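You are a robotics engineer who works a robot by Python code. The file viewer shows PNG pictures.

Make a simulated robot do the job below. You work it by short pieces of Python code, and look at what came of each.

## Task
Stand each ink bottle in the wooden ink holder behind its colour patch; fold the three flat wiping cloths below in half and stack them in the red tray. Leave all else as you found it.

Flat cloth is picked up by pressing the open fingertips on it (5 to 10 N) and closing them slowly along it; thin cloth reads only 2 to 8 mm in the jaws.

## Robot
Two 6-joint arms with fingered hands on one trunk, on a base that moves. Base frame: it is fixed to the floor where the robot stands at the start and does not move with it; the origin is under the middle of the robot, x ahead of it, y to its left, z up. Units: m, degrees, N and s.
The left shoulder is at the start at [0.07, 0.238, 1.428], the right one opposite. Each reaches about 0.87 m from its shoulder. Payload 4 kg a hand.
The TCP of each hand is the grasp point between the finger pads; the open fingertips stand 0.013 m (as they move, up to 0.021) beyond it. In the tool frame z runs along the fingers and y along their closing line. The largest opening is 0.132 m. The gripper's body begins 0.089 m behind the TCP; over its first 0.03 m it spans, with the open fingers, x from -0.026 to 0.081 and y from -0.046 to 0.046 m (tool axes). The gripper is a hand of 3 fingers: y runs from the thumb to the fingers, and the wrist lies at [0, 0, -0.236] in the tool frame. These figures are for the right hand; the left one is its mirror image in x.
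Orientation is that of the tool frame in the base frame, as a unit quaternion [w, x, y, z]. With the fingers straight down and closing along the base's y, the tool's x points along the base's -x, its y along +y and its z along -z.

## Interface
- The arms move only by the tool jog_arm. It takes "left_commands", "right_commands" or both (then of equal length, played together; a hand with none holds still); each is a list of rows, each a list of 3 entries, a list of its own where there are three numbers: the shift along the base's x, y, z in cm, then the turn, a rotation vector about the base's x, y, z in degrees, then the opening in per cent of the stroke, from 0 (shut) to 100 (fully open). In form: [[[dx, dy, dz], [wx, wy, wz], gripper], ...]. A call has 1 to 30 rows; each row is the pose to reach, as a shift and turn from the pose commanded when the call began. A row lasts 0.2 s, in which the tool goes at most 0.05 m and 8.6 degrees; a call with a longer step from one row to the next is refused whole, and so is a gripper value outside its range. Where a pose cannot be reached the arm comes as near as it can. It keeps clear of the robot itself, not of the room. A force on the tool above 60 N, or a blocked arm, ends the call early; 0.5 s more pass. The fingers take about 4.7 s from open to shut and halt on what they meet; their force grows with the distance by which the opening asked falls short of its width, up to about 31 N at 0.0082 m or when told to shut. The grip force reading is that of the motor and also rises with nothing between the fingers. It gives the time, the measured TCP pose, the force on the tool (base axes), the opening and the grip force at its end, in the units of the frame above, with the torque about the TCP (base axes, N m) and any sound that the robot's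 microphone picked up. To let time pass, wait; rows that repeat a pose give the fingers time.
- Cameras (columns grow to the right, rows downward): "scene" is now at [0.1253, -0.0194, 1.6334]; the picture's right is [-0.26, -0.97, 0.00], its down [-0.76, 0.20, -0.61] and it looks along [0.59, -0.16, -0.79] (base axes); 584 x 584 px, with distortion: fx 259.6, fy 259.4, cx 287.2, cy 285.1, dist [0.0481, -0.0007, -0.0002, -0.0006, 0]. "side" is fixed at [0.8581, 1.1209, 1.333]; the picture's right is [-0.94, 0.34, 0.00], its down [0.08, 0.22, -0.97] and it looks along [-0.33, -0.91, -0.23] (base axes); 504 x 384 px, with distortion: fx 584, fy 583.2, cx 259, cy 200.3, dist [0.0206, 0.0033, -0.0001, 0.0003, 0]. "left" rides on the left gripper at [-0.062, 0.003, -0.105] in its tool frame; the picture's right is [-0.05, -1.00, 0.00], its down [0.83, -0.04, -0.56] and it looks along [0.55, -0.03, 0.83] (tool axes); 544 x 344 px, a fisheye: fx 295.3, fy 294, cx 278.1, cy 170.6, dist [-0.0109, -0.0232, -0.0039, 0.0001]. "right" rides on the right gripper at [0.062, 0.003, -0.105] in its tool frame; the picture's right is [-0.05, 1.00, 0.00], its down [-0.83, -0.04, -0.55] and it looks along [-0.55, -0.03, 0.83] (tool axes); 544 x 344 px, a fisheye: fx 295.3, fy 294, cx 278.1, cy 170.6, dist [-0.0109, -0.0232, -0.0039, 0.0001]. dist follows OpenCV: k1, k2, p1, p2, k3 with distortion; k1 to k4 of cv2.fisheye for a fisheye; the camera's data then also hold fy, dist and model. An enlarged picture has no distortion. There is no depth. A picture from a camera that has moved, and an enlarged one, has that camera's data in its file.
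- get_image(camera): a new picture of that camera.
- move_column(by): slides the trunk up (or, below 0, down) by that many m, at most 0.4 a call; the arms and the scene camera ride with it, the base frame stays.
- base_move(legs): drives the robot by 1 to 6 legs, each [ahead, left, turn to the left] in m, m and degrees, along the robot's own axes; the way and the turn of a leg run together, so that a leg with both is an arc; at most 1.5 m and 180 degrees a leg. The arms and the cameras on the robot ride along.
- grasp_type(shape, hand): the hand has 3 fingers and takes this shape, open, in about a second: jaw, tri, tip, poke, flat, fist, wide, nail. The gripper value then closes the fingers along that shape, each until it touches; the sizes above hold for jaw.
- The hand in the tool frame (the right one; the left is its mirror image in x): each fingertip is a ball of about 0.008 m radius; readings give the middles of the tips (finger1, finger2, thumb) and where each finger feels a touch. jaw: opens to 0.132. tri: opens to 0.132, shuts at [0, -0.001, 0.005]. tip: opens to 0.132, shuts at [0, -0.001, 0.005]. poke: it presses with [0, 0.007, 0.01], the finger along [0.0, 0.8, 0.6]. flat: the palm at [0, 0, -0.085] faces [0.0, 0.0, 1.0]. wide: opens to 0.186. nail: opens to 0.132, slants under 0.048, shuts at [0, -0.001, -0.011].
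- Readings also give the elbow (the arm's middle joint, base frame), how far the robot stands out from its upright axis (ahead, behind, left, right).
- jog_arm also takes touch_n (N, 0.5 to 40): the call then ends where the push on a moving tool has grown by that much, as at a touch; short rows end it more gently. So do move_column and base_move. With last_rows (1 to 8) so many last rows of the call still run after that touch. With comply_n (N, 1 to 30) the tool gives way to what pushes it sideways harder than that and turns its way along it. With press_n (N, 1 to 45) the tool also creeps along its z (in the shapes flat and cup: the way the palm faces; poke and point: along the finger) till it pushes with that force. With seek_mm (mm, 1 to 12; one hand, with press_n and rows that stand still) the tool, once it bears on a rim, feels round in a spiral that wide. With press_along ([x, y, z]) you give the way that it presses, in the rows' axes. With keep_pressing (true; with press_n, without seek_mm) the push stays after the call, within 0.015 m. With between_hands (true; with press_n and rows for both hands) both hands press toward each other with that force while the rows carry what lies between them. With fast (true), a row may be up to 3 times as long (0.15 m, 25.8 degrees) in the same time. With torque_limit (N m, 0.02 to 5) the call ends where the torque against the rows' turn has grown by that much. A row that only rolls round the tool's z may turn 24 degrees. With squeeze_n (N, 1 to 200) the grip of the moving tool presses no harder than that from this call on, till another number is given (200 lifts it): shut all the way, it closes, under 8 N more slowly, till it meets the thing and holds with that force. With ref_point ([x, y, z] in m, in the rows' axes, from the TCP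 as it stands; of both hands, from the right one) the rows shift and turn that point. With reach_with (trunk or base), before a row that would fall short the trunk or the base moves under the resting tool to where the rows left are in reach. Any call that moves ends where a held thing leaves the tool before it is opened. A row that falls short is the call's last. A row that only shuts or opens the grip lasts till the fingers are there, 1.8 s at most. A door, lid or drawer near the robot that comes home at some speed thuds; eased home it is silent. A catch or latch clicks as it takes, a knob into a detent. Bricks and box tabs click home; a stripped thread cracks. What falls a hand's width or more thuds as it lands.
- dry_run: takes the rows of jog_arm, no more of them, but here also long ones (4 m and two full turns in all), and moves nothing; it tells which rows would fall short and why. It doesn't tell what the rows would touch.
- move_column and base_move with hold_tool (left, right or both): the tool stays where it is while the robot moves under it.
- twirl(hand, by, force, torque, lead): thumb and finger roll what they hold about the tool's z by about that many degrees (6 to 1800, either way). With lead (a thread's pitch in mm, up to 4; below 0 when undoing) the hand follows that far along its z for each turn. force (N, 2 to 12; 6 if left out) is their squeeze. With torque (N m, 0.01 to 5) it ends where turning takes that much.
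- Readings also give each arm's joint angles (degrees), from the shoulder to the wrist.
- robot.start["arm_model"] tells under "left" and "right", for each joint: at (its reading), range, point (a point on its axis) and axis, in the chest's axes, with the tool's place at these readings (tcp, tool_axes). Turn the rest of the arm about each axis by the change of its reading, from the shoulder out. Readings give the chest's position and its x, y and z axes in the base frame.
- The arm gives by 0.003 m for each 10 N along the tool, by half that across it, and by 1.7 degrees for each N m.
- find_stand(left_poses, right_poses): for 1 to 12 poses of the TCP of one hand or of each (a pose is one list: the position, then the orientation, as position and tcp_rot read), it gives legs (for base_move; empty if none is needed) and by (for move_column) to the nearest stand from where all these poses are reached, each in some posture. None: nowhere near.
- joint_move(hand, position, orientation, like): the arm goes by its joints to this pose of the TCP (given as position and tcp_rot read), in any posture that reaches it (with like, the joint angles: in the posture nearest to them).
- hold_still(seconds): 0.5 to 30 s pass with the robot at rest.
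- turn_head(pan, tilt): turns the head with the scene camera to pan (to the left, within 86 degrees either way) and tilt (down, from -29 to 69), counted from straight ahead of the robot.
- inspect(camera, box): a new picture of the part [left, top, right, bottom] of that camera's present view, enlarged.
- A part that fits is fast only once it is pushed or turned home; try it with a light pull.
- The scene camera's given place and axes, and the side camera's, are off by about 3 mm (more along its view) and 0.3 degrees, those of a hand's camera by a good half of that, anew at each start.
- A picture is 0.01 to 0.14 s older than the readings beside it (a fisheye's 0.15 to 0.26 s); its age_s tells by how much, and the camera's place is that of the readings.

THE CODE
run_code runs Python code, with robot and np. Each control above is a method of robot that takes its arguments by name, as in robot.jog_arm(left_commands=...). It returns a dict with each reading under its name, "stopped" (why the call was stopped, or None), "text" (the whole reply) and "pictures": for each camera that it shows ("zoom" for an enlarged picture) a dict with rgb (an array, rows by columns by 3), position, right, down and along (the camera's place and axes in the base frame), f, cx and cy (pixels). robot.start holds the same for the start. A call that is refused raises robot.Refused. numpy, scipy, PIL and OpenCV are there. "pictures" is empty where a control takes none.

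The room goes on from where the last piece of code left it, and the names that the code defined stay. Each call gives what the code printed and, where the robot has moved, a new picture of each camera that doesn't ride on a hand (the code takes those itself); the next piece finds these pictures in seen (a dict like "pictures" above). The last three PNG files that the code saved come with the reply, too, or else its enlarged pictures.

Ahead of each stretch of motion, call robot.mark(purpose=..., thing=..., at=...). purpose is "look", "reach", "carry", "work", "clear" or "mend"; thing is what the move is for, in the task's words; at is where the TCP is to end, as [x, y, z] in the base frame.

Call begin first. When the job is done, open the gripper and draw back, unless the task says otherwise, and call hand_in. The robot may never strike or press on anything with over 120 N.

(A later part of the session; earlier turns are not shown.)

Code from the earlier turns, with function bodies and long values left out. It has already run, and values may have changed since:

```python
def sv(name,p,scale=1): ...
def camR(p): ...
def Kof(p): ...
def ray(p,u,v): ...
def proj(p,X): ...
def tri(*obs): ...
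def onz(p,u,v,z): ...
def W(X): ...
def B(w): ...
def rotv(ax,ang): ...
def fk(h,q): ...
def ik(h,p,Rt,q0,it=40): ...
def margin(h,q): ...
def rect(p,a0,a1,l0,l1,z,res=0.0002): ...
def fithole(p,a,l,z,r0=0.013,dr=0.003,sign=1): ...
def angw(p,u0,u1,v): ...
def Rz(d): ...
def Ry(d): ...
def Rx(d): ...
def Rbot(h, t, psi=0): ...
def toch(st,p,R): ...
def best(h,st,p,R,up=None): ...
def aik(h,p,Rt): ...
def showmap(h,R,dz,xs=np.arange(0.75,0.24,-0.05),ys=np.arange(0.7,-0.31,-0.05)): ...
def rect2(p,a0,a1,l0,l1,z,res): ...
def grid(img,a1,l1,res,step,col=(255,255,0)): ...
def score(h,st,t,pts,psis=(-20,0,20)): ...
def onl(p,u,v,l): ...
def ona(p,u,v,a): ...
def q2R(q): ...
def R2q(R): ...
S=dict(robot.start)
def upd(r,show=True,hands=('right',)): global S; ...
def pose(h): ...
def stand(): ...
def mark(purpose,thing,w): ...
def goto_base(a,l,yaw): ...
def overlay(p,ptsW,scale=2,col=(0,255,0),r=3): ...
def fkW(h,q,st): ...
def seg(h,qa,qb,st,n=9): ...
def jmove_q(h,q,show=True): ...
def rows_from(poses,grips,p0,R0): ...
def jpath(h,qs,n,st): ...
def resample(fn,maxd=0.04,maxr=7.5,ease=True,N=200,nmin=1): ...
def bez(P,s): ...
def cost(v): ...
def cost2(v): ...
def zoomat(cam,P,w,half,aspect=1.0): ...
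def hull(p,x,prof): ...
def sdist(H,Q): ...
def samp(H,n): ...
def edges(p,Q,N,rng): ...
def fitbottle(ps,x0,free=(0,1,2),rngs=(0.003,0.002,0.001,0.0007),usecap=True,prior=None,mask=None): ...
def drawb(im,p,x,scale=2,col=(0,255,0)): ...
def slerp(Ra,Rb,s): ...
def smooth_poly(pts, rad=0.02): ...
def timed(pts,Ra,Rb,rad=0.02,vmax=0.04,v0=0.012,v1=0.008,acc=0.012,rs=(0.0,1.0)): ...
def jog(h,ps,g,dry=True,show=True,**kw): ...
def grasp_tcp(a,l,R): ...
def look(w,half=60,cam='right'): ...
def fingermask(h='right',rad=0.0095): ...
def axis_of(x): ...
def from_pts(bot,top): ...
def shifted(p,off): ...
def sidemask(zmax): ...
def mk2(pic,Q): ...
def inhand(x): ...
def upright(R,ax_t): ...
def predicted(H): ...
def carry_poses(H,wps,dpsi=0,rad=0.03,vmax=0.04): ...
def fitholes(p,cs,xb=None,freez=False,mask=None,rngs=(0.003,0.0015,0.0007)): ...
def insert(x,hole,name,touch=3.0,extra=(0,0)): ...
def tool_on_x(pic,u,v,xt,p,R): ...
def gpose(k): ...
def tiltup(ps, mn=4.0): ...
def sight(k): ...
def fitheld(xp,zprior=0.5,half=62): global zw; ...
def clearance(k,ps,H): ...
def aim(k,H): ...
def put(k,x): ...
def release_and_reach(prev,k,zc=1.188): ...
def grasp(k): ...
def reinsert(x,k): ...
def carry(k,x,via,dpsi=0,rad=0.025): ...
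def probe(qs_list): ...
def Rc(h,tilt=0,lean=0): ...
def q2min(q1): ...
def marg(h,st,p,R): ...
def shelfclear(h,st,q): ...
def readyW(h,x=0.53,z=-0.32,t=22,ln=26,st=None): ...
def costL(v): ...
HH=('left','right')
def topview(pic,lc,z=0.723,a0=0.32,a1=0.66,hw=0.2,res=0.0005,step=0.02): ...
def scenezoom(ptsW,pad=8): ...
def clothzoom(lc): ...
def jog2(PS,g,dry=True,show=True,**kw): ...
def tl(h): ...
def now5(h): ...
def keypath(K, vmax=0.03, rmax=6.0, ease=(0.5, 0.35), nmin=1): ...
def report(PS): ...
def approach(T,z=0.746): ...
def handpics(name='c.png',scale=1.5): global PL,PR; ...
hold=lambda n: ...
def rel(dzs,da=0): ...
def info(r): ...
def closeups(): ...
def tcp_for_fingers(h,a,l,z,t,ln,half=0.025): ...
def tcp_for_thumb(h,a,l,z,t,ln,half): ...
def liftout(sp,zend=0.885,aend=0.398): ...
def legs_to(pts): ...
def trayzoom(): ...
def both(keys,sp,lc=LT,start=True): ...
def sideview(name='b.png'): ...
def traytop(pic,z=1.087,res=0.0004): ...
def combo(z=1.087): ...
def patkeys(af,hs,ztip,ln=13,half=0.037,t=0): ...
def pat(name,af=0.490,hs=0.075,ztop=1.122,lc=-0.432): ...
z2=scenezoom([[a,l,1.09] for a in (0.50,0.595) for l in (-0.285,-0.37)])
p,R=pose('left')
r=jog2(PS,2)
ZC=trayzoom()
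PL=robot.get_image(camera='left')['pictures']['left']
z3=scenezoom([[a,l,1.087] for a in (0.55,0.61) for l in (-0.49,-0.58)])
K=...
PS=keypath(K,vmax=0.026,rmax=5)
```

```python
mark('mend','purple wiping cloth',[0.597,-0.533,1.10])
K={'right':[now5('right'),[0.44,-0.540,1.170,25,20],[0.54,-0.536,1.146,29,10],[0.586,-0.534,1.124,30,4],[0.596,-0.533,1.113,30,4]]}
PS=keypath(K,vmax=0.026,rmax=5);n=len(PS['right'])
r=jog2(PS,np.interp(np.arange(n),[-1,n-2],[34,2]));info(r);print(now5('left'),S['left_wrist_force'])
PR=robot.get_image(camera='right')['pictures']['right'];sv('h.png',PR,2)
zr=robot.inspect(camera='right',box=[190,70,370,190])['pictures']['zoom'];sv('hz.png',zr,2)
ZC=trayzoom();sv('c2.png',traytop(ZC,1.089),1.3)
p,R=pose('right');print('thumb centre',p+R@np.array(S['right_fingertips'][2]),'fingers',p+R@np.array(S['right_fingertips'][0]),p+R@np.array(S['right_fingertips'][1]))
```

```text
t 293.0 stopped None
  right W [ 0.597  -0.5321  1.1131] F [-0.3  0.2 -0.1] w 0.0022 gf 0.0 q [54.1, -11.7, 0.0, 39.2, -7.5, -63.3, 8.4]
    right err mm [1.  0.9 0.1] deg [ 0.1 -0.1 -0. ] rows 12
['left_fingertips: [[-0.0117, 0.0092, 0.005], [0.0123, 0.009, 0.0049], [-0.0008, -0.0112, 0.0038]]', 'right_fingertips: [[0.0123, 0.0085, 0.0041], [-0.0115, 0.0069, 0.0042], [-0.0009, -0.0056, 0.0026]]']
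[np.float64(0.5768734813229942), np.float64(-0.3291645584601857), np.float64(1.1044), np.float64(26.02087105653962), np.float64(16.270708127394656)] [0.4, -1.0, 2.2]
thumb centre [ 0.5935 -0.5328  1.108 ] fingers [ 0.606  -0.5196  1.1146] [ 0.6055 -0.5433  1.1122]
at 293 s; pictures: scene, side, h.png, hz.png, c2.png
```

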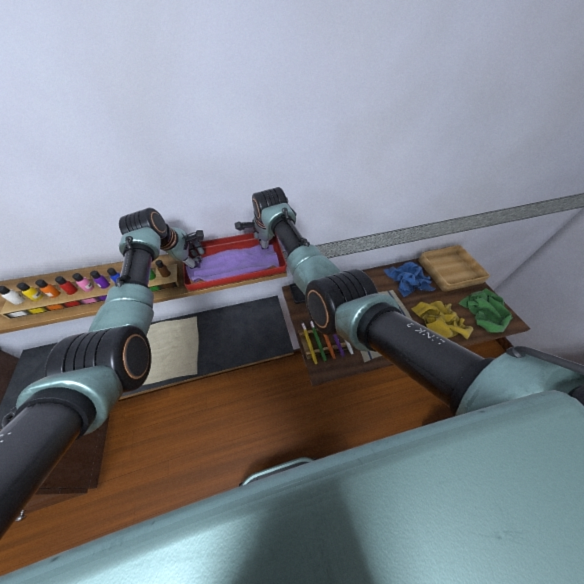

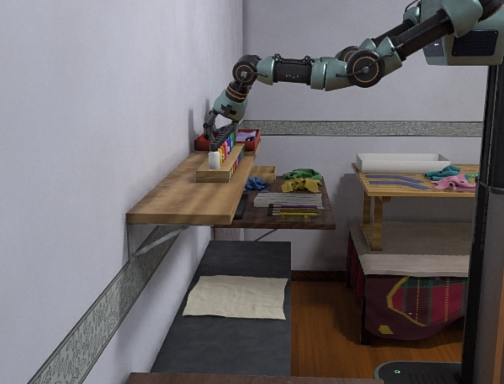

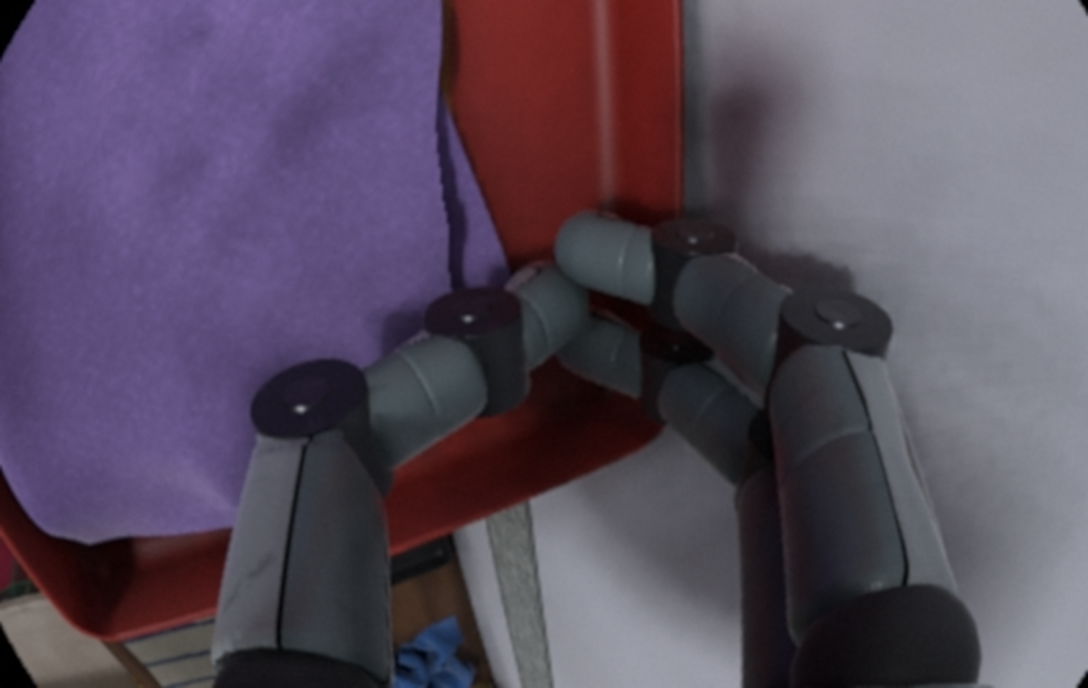

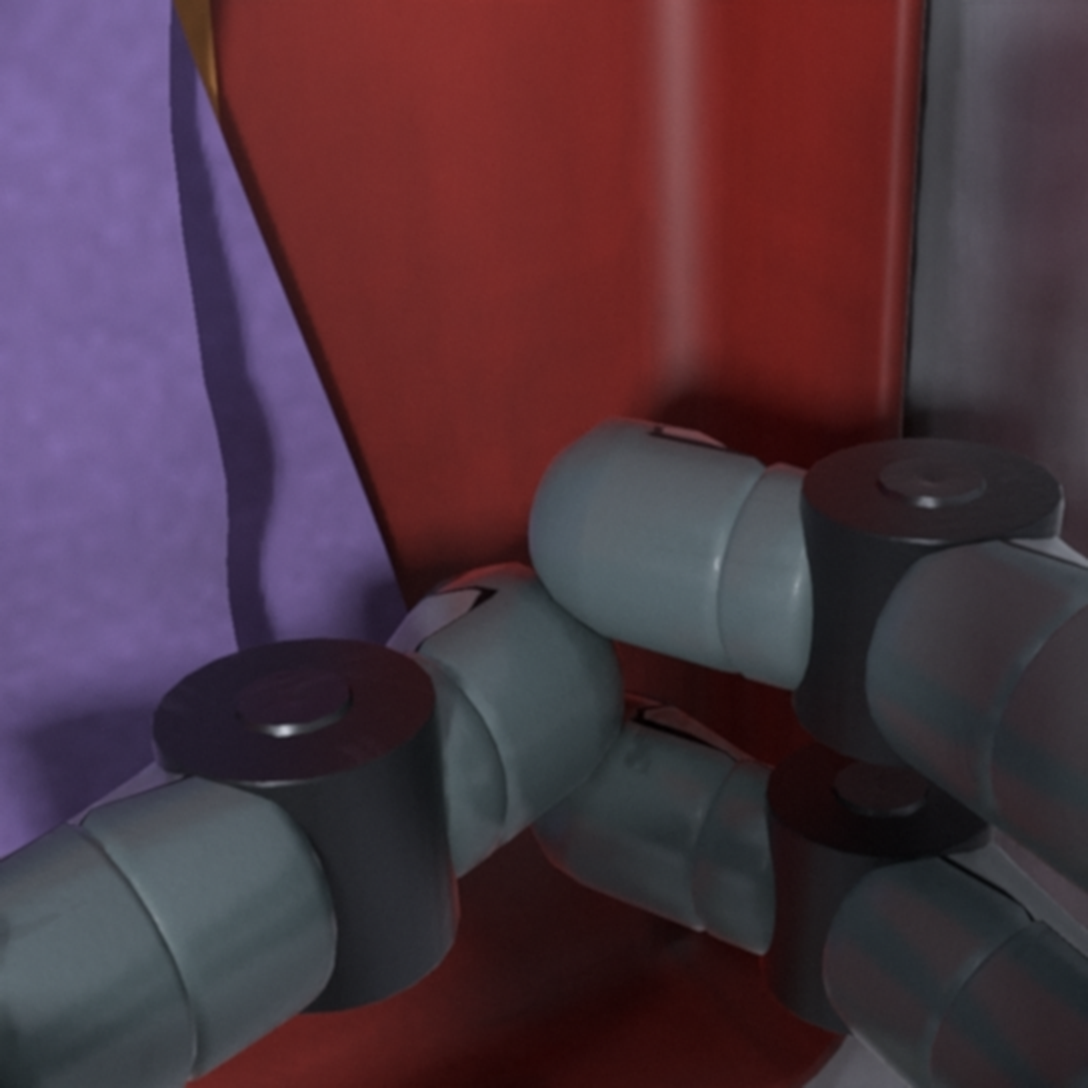

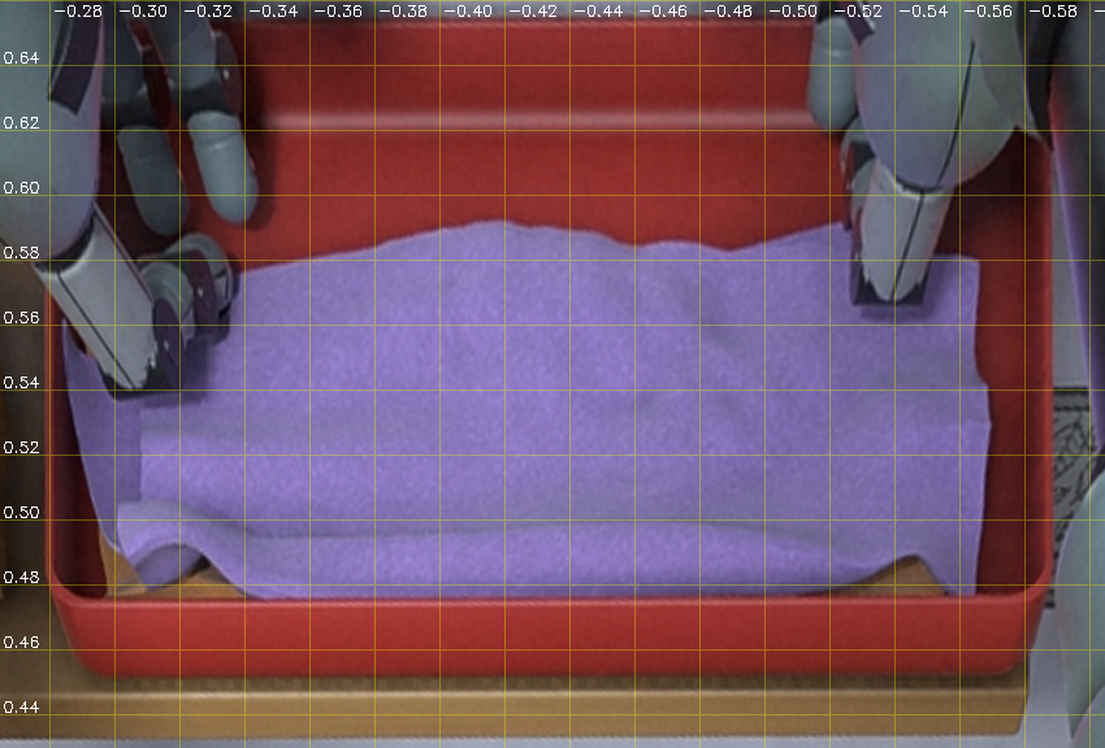

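```python
sv('tz.png',topview(zr,-0.52,z=1.087,a0=0.55,a1=0.62,hw=0.05,res=0.0001,step=0.01),1)
print(W(zr['position']))
```

```text
[ 0.5452 -0.4779  1.2087]
at 293 s; pictures: tz.png
```

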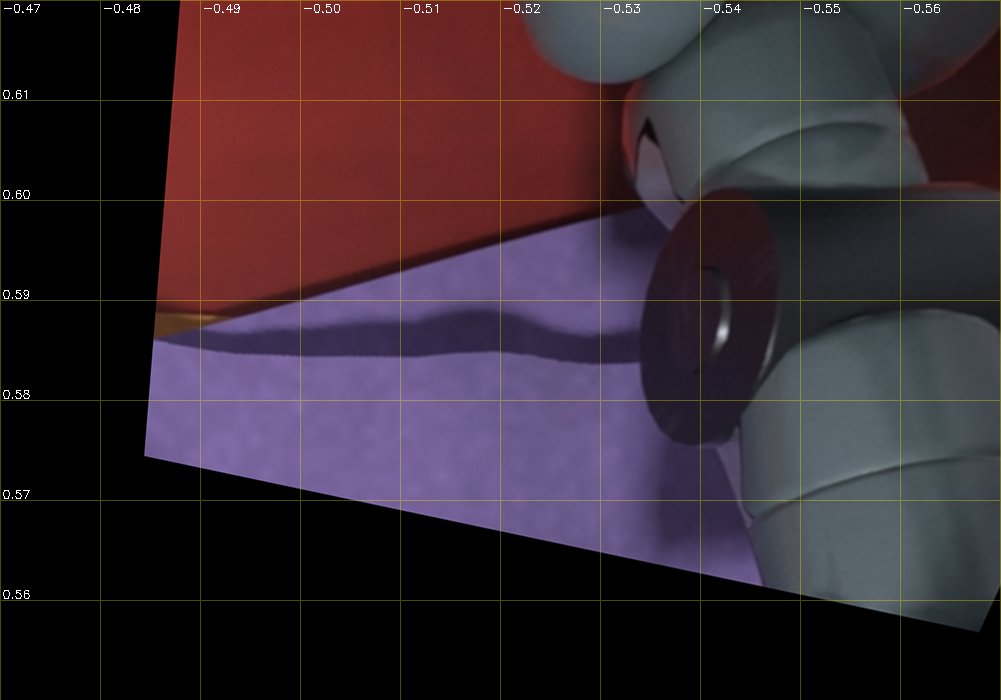

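```python
p,R=pose('right')
PS={'right':[(p+[-0.001*min(1,i/2),0,-0.002*(i+1)],R) for i in range(10)]}
r=jog2(PS,2,touch_n=1.8);info(r);print(S['left_wrist_force'])
fs=(0.15,0.35,0.55,0.75,0.92,1)
PS={'right':[(pose('right')[0]+np.array([0,-0.014,0])*f,pose('right')[1]) for f in fs],'left':[(pose('left')[0]+np.array([0,-0.002,0])*f,pose('left')[1]) for f in fs]}
r=jog2(PS,2);info(r)
handpics('h.png')
ZC=trayzoom();sv('c2.png',traytop(ZC,1.089),1.3)
```

```text
t 294.8 stopped stopped in row 6 (right hand): the force on the tool changed by as much as was asked; the commanded pose now lies on the row's line, as far along as the tool got
  right W [ 0.596  -0.5323  1.1042] F [-0.2  1.   1.6] w 0.0022 gf 0.1 q [54.0, -11.5, 0.0, 37.8, -7.5, -61.8, 8.5]
    right err mm [ 0.  -0.2 11.1] deg [0. 0. 0.] rows 10
['left_fingertips: [[-0.0117, 0.0092, 0.005], [0.0123, 0.009, 0.0049], [0.0004, -0.0103, 0.0032]]', 'right_fingertips: [[0.0112, 0.0086, 0.004], [-0.0128, 0.0095, 0.0048], [-0.0006, -0.0097, 0.0041]]']
[0.3, -1.2, 1.9]
t 297.2 stopped None
  right W [ 0.5956 -0.5463  1.1049] F [-0.3  0.6  2. ] w 0.0019 gf 0.0 q [53.0, -10.3, 0.0, 40.0, -6.2, -62.9, 7.1]
  left W [ 0.5759 -0.331   1.105 ] F [ 0.6 -0.7  1.4] w 0.0012 gf 0.0 q [51.9, -7.3, 0.0, 42.7, 10.5, -67.9, -1.0]
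    right err mm [-0.4  0.   0.7] deg [0. 0. 0.] rows 6
    left err mm [-0.7  0.1  0.5] deg [0. 0. 0.] rows 6
['left_fingertips: [[-0.0117, 0.0092, 0.005], [0.0123, 0.009, 0.0049], [0.0004, -0.0099, 0.0049]]', 'right_fingertips: [[0.0112, 0.0086, 0.004], [-0.0128, 0.0095, 0.0048], [-0.0006, -0.0097, 0.0041]]']
at 297 s; pictures: scene, side, h.png, c2.png
```

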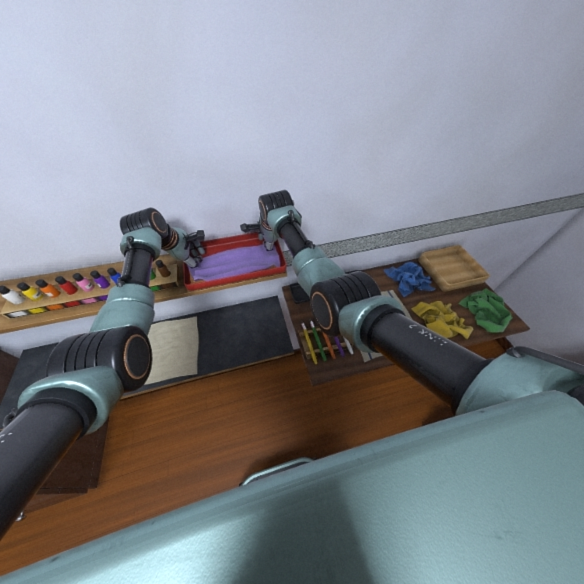

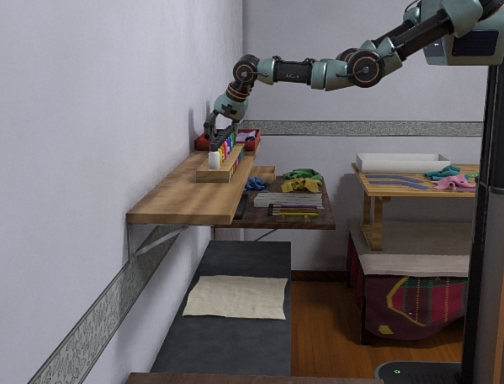

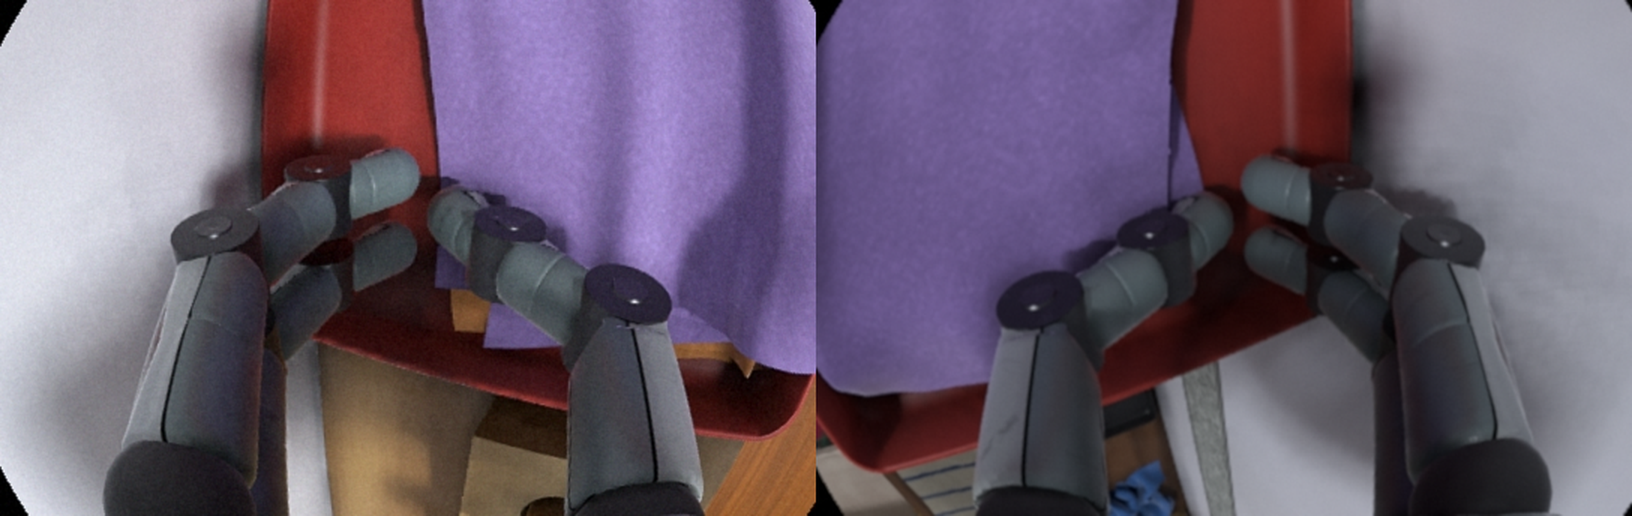

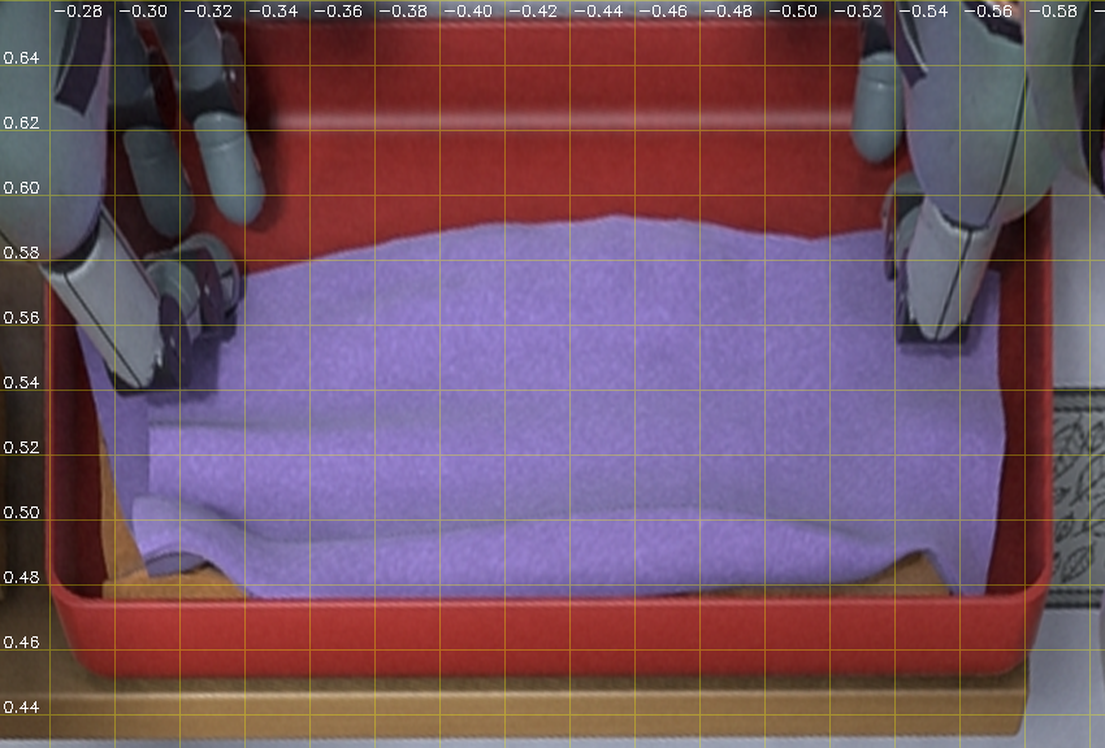

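```python
zl=robot.inspect(camera='left',box=[250,140,430,260])['pictures']['zoom']
zr=robot.inspect(camera='right',box=[170,50,350,220])['pictures']['zoom']
sv('tz.png',np.hstack([topview(zl,-0.315,z=1.088,a0=0.52,a1=0.61,hw=0.04,res=0.00012,step=0.01),topview(zr,-0.54,z=1.088,a0=0.52,a1=0.61,hw=0.05,res=0.00012,step=0.01)]),1)
```

```text
at 297 s; pictures: tz.png
```

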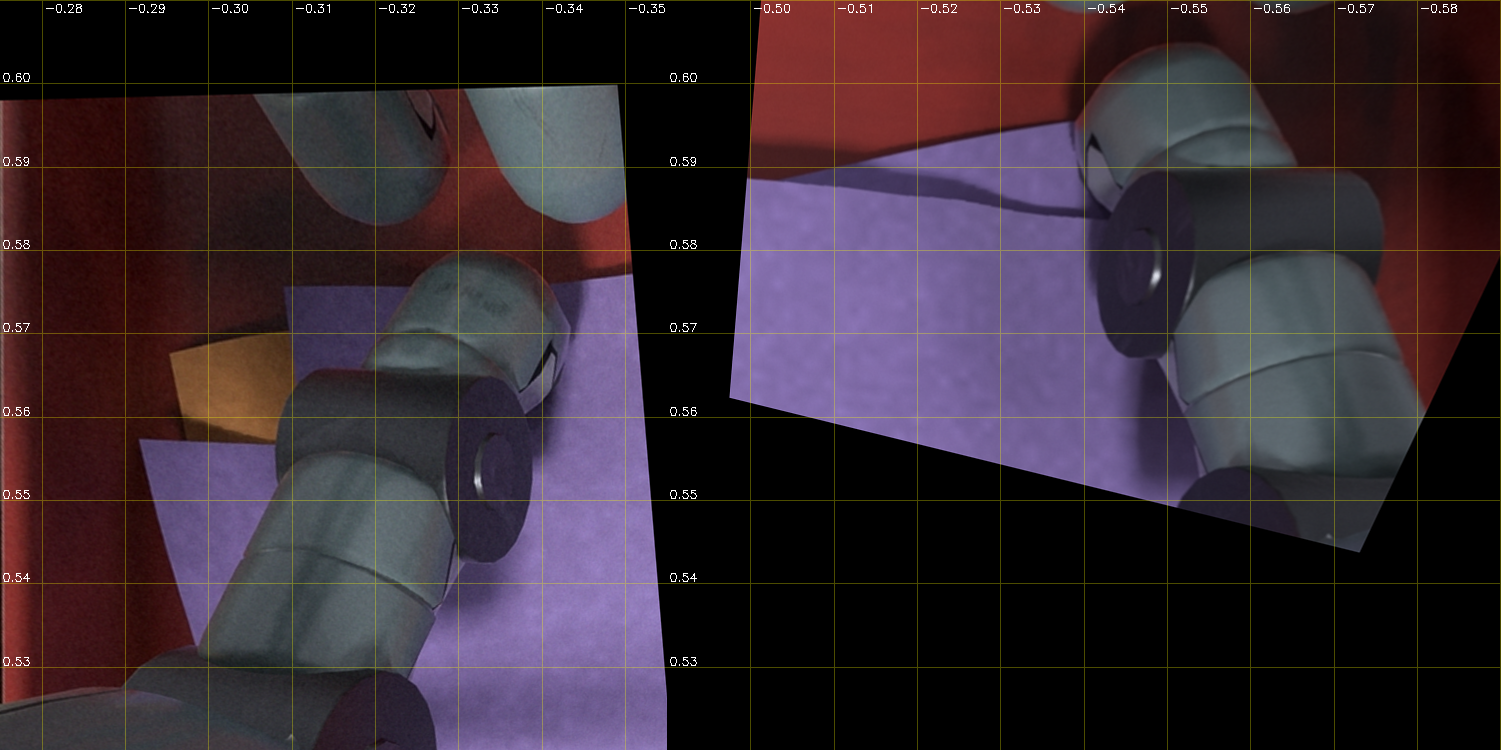

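```python
fs=(0.2,0.45,0.7,0.9,1)
PS={'right':[(pose('right')[0]+np.array([-0.002,-0.0095,-0.0002])*f,pose('right')[1]) for f in fs],'left':[(pose('left')[0]+np.array([-0.001,0.001,-0.0006])*f,pose('left')[1]) for f in fs]}
r=jog2(PS,2);info(r)
handpics('h.png')
ZC=trayzoom();sv('c2.png',traytop(ZC,1.089),1.3)
zl=robot.inspect(camera='left',box=[250,140,430,260])['pictures']['zoom']
zr=robot.inspect(camera='right',box=[170,50,350,220])['pictures']['zoom']
sv('tz.png',np.hstack([topview(zl,-0.315,z=1.088,a0=0.52,a1=0.61,hw=0.04,res=0.00012,step=0.01),topview(zr,-0.54,z=1.088,a0=0.52,a1=0.61,hw=0.05,res=0.00012,step=0.01)]),1)
```

```text
t 298.7 stopped None
  right W [ 0.5938 -0.5554  1.1044] F [0.1 1.2 2.2] w 0.0026 gf 0.0 q [51.8, -9.5, 0.0, 42.4, -5.4, -63.9, 6.2]
  left W [ 0.5751 -0.3302  1.1045] F [ 0.9 -1.3  1.3] w 0.0029 gf 0.0 q [51.5, -7.3, 0.0, 43.3, 10.6, -68.2, -1.1]
    right err mm [ 0.2  0.4 -0.3] deg [0. 0. 0.] rows 5
    left err mm [ 0.2 -0.2  0.1] deg [0. 0. 0.] rows 5
['left_fingertips: [[-0.0117, 0.0092, 0.005], [0.0123, 0.009, 0.0049], [-0.0002, -0.0107, 0.0031]]', 'right_fingertips: [[0.0112, 0.0086, 0.004], [-0.0128, 0.0095, 0.0048], [-0.0006, -0.0097, 0.0041]]']
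at 299 s; pictures: scene, side, h.png, c2.png, tz.png
```

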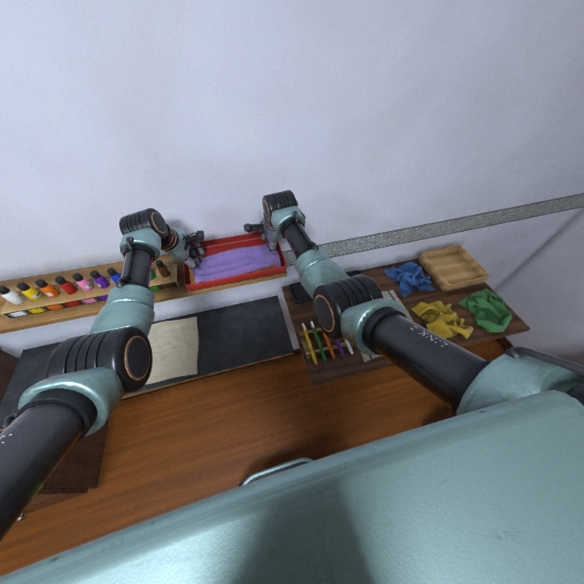

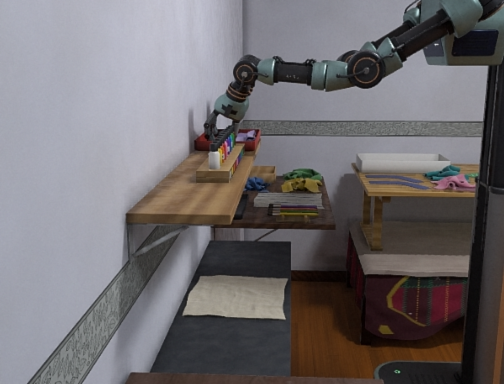

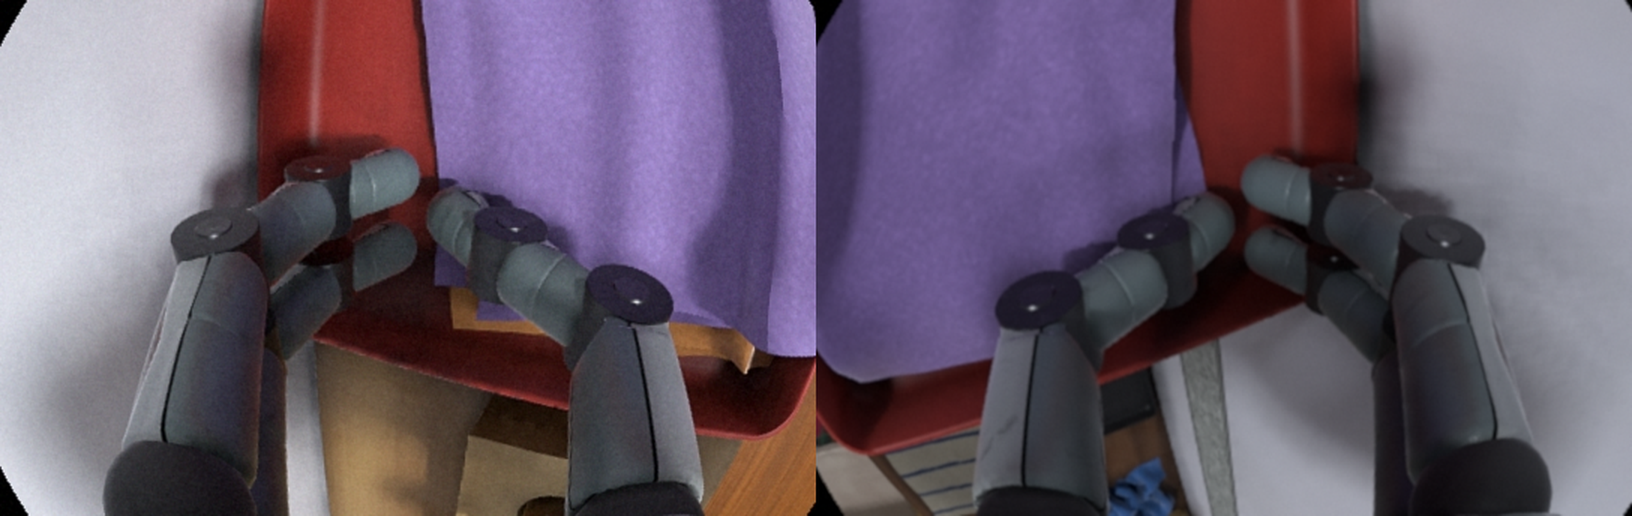

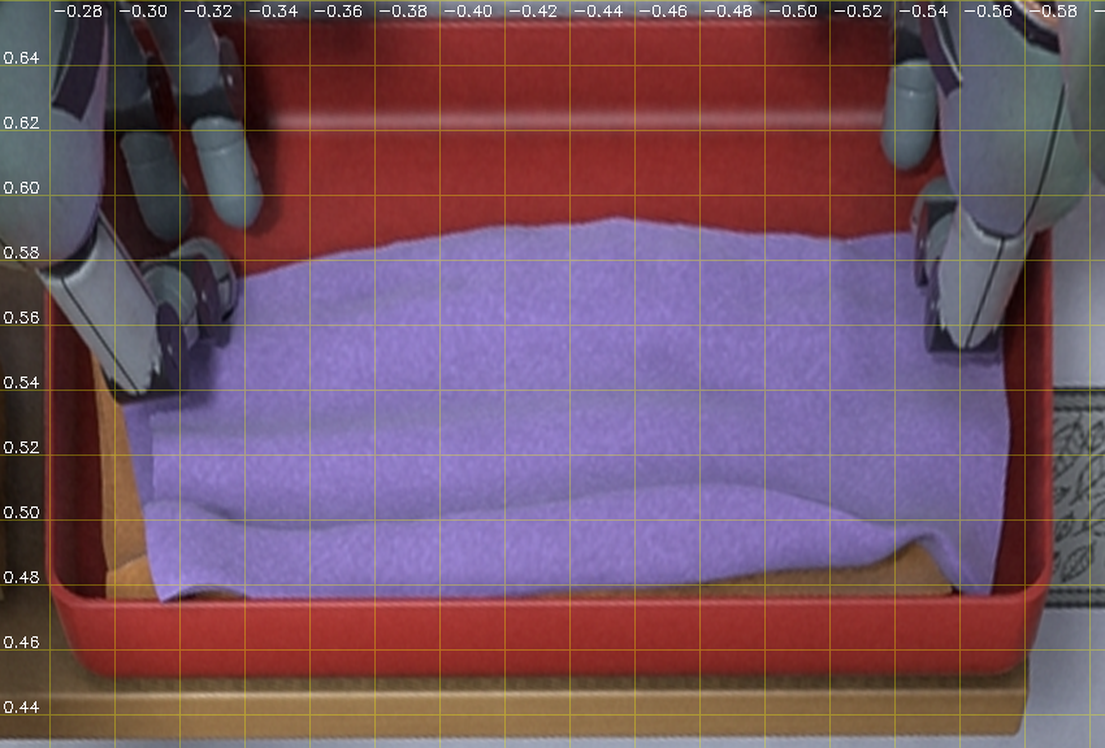

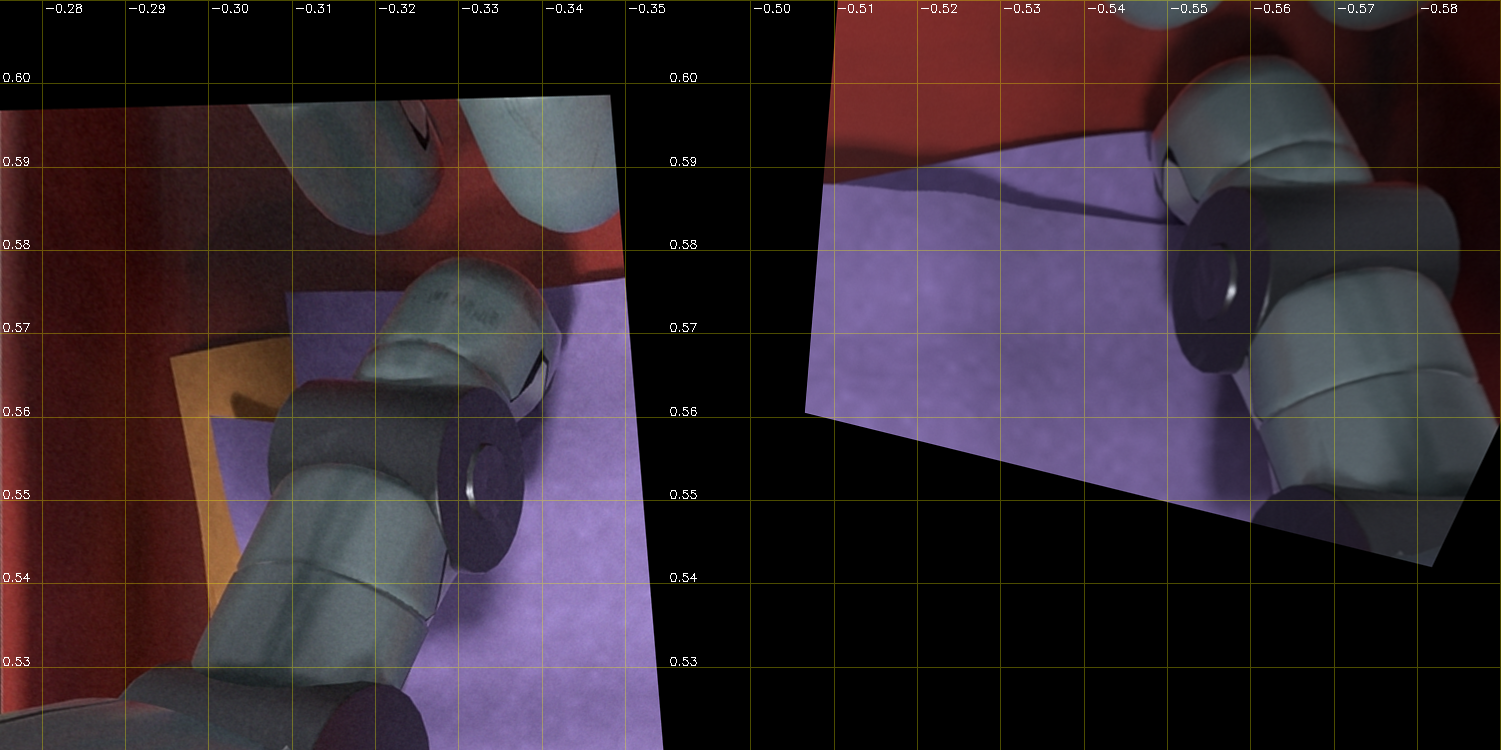

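```python
K={}
for h in HH:
    n=now5(h);p,R=readyW(h)
    K[h]=[n,[n[0]-0.001,n[1],1.122,n[3],n[4]],[n[0]-0.025,n[1],1.150,n[3]-1,max(n[4],9)],[0.50,(n[1]+p[1])/2,1.168,25,18],[0.43,p[1],1.170,23,23],[p[0],p[1],p[2],22,26]]
PS=keypath(K,vmax=0.025,rmax=5,ease=(0.35,0.35));report(PS);n=len(PS['left'])
mark('clear','purple wiping cloth',readyW('left')[0])
r=jog2(PS,np.interp(np.arange(n),[3,n-1],[2,34]));info(r)
s2=robot.inspect(camera='side',box=[222,118,268,152])['pictures']['zoom'];sv('s.png',s2,2)
ZC=trayzoom();sv('c2.png',traytop(ZC,1.089),1.3)
handpics('h.png')
```

```text
left margin [16, 15, 15, 15, 14, 12, 11, 11, 10, 9, 9, 8, 7] shelf mm [-10, 12, 27, 36, 42, 45, 46, 47, 52, 64, 80, 95, 102]
right margin [13, 14, 15, 15, 16, 16, 14, 12, 10, 9, 8, 7, 7] shelf mm [-10, 12, 28, 36, 42, 45, 46, 47, 52, 64, 80, 94, 101]
t 301.9 stopped None
  left W [ 0.3523 -0.3181  1.1674] F [ 0.5 -0.8  0.4] w 0.0437 gf 0.1 q [16.3, -5.5, 0.0, 112.9, 21.5, -106.4, 5.5]
  right W [ 0.3539 -0.543   1.1672] F [-0.1  0.4 -0.2] w 0.0439 gf 0.2 q [16.0, -6.1, 0.0, 113.4, 20.2, -106.2, 5.5]
    left err mm [-1.3 -0.1 -0.1] deg [0.  0.1 0.1] rows 13
    right err mm [-1.  -1.  -0.3] deg [-0.5 -0.2 -0.2] rows 13
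['left_fingertips: [[-0.0123, 0.0301, 0.0046], [0.012, 0.0301, 0.0056], [0.0003, -0.0304, 0.0041]]', 'right_fingertips: [[0.0113, 0.0302, 0.0046], [-0.0115, 0.0296, 0.006], [0.0, -0.0307, 0.004]]']
at 302 s; pictures: scene, side, s.png, c2.png, h.png
```

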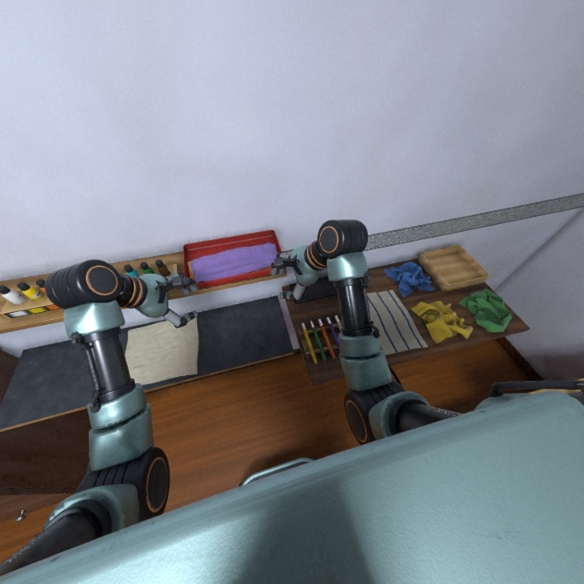

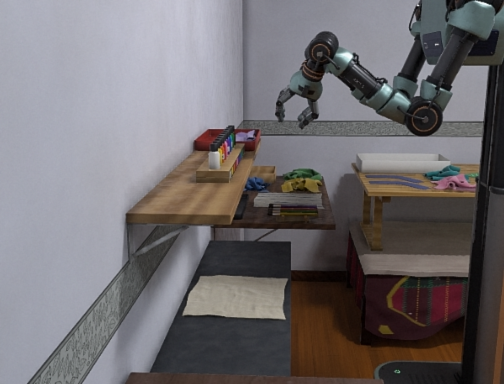

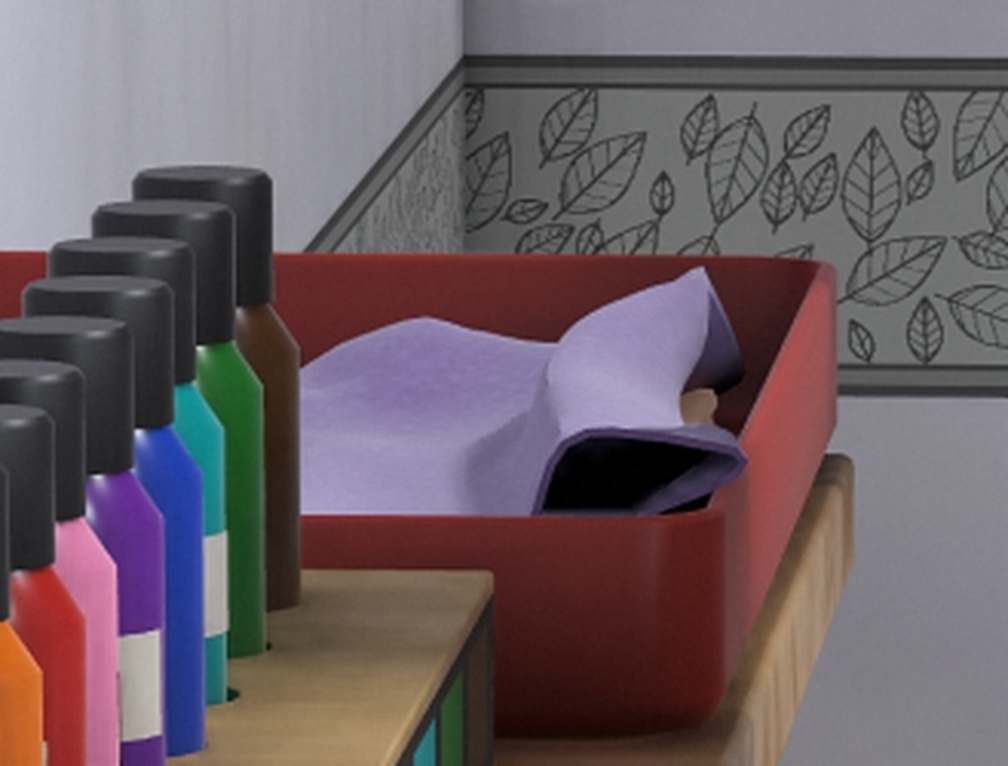

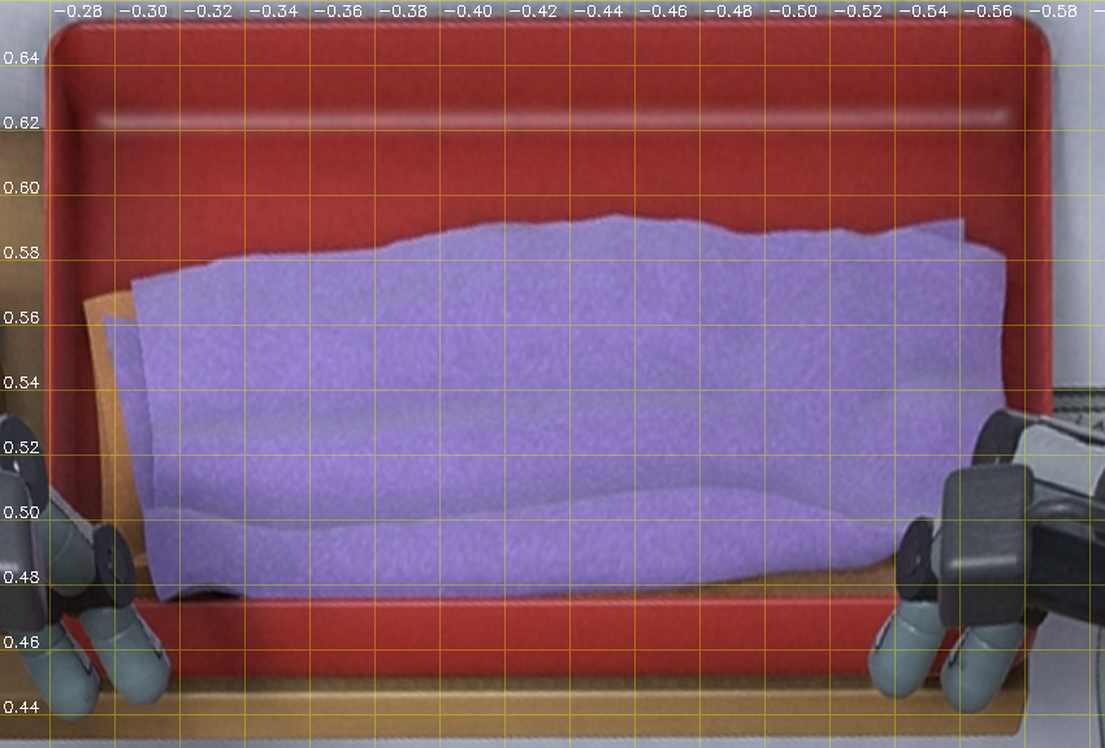

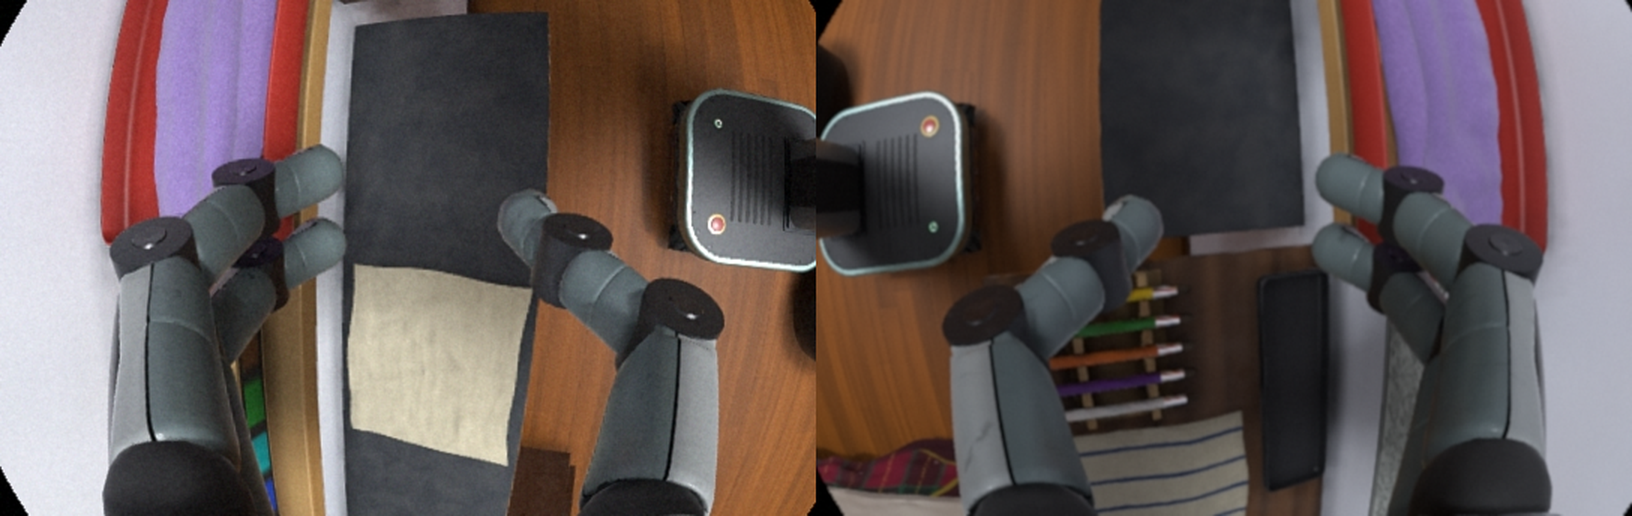

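```python
mark('reach','beige wiping cloth',[0.485,0.026,0.746])
r=upd(robot.base_move(legs=legs_to([(-0.153,-0.345),(-0.152,-0.084)])));print(stand(),S['stands out'])
assert S['stands out'][0]+stand()[0]<0.448
r=upd(robot.move_column(by=-0.32));print(stand())
zc=clothzoom(-0.084);sv('c.png',topview(zc,-0.084),1.2)
handpics('h.png')
```

```text
t 305.1 stopped None
  right W [ 0.3849 -0.1905  1.1677] F [-0.5  0.6  0. ] w 0.0439 gf 0.0 q [16.1, -6.0, 0.0, 113.3, 20.5, -106.1, 5.6]
(np.float64(-0.1471176088598144), np.float64(-0.08363174734136951), np.float64(0.5846470548317189), np.float64(1.4875)) [0.58, 0.26, 0.3, 0.3]
t 309.5 stopped None
  right W [ 0.3842 -0.1918  0.8486] F [ 0.1  0.3 -0.2] w 0.0439 gf 0.1 q [16.2, -5.9, 0.0, 113.2, 20.6, -106.0, 5.7]
(np.float64(-0.14848710154643893), np.float64(-0.0847562426865275), np.float64(0.5740540132520858), np.float64(1.1678))
at 310 s; pictures: scene, side, c.png, h.png
```

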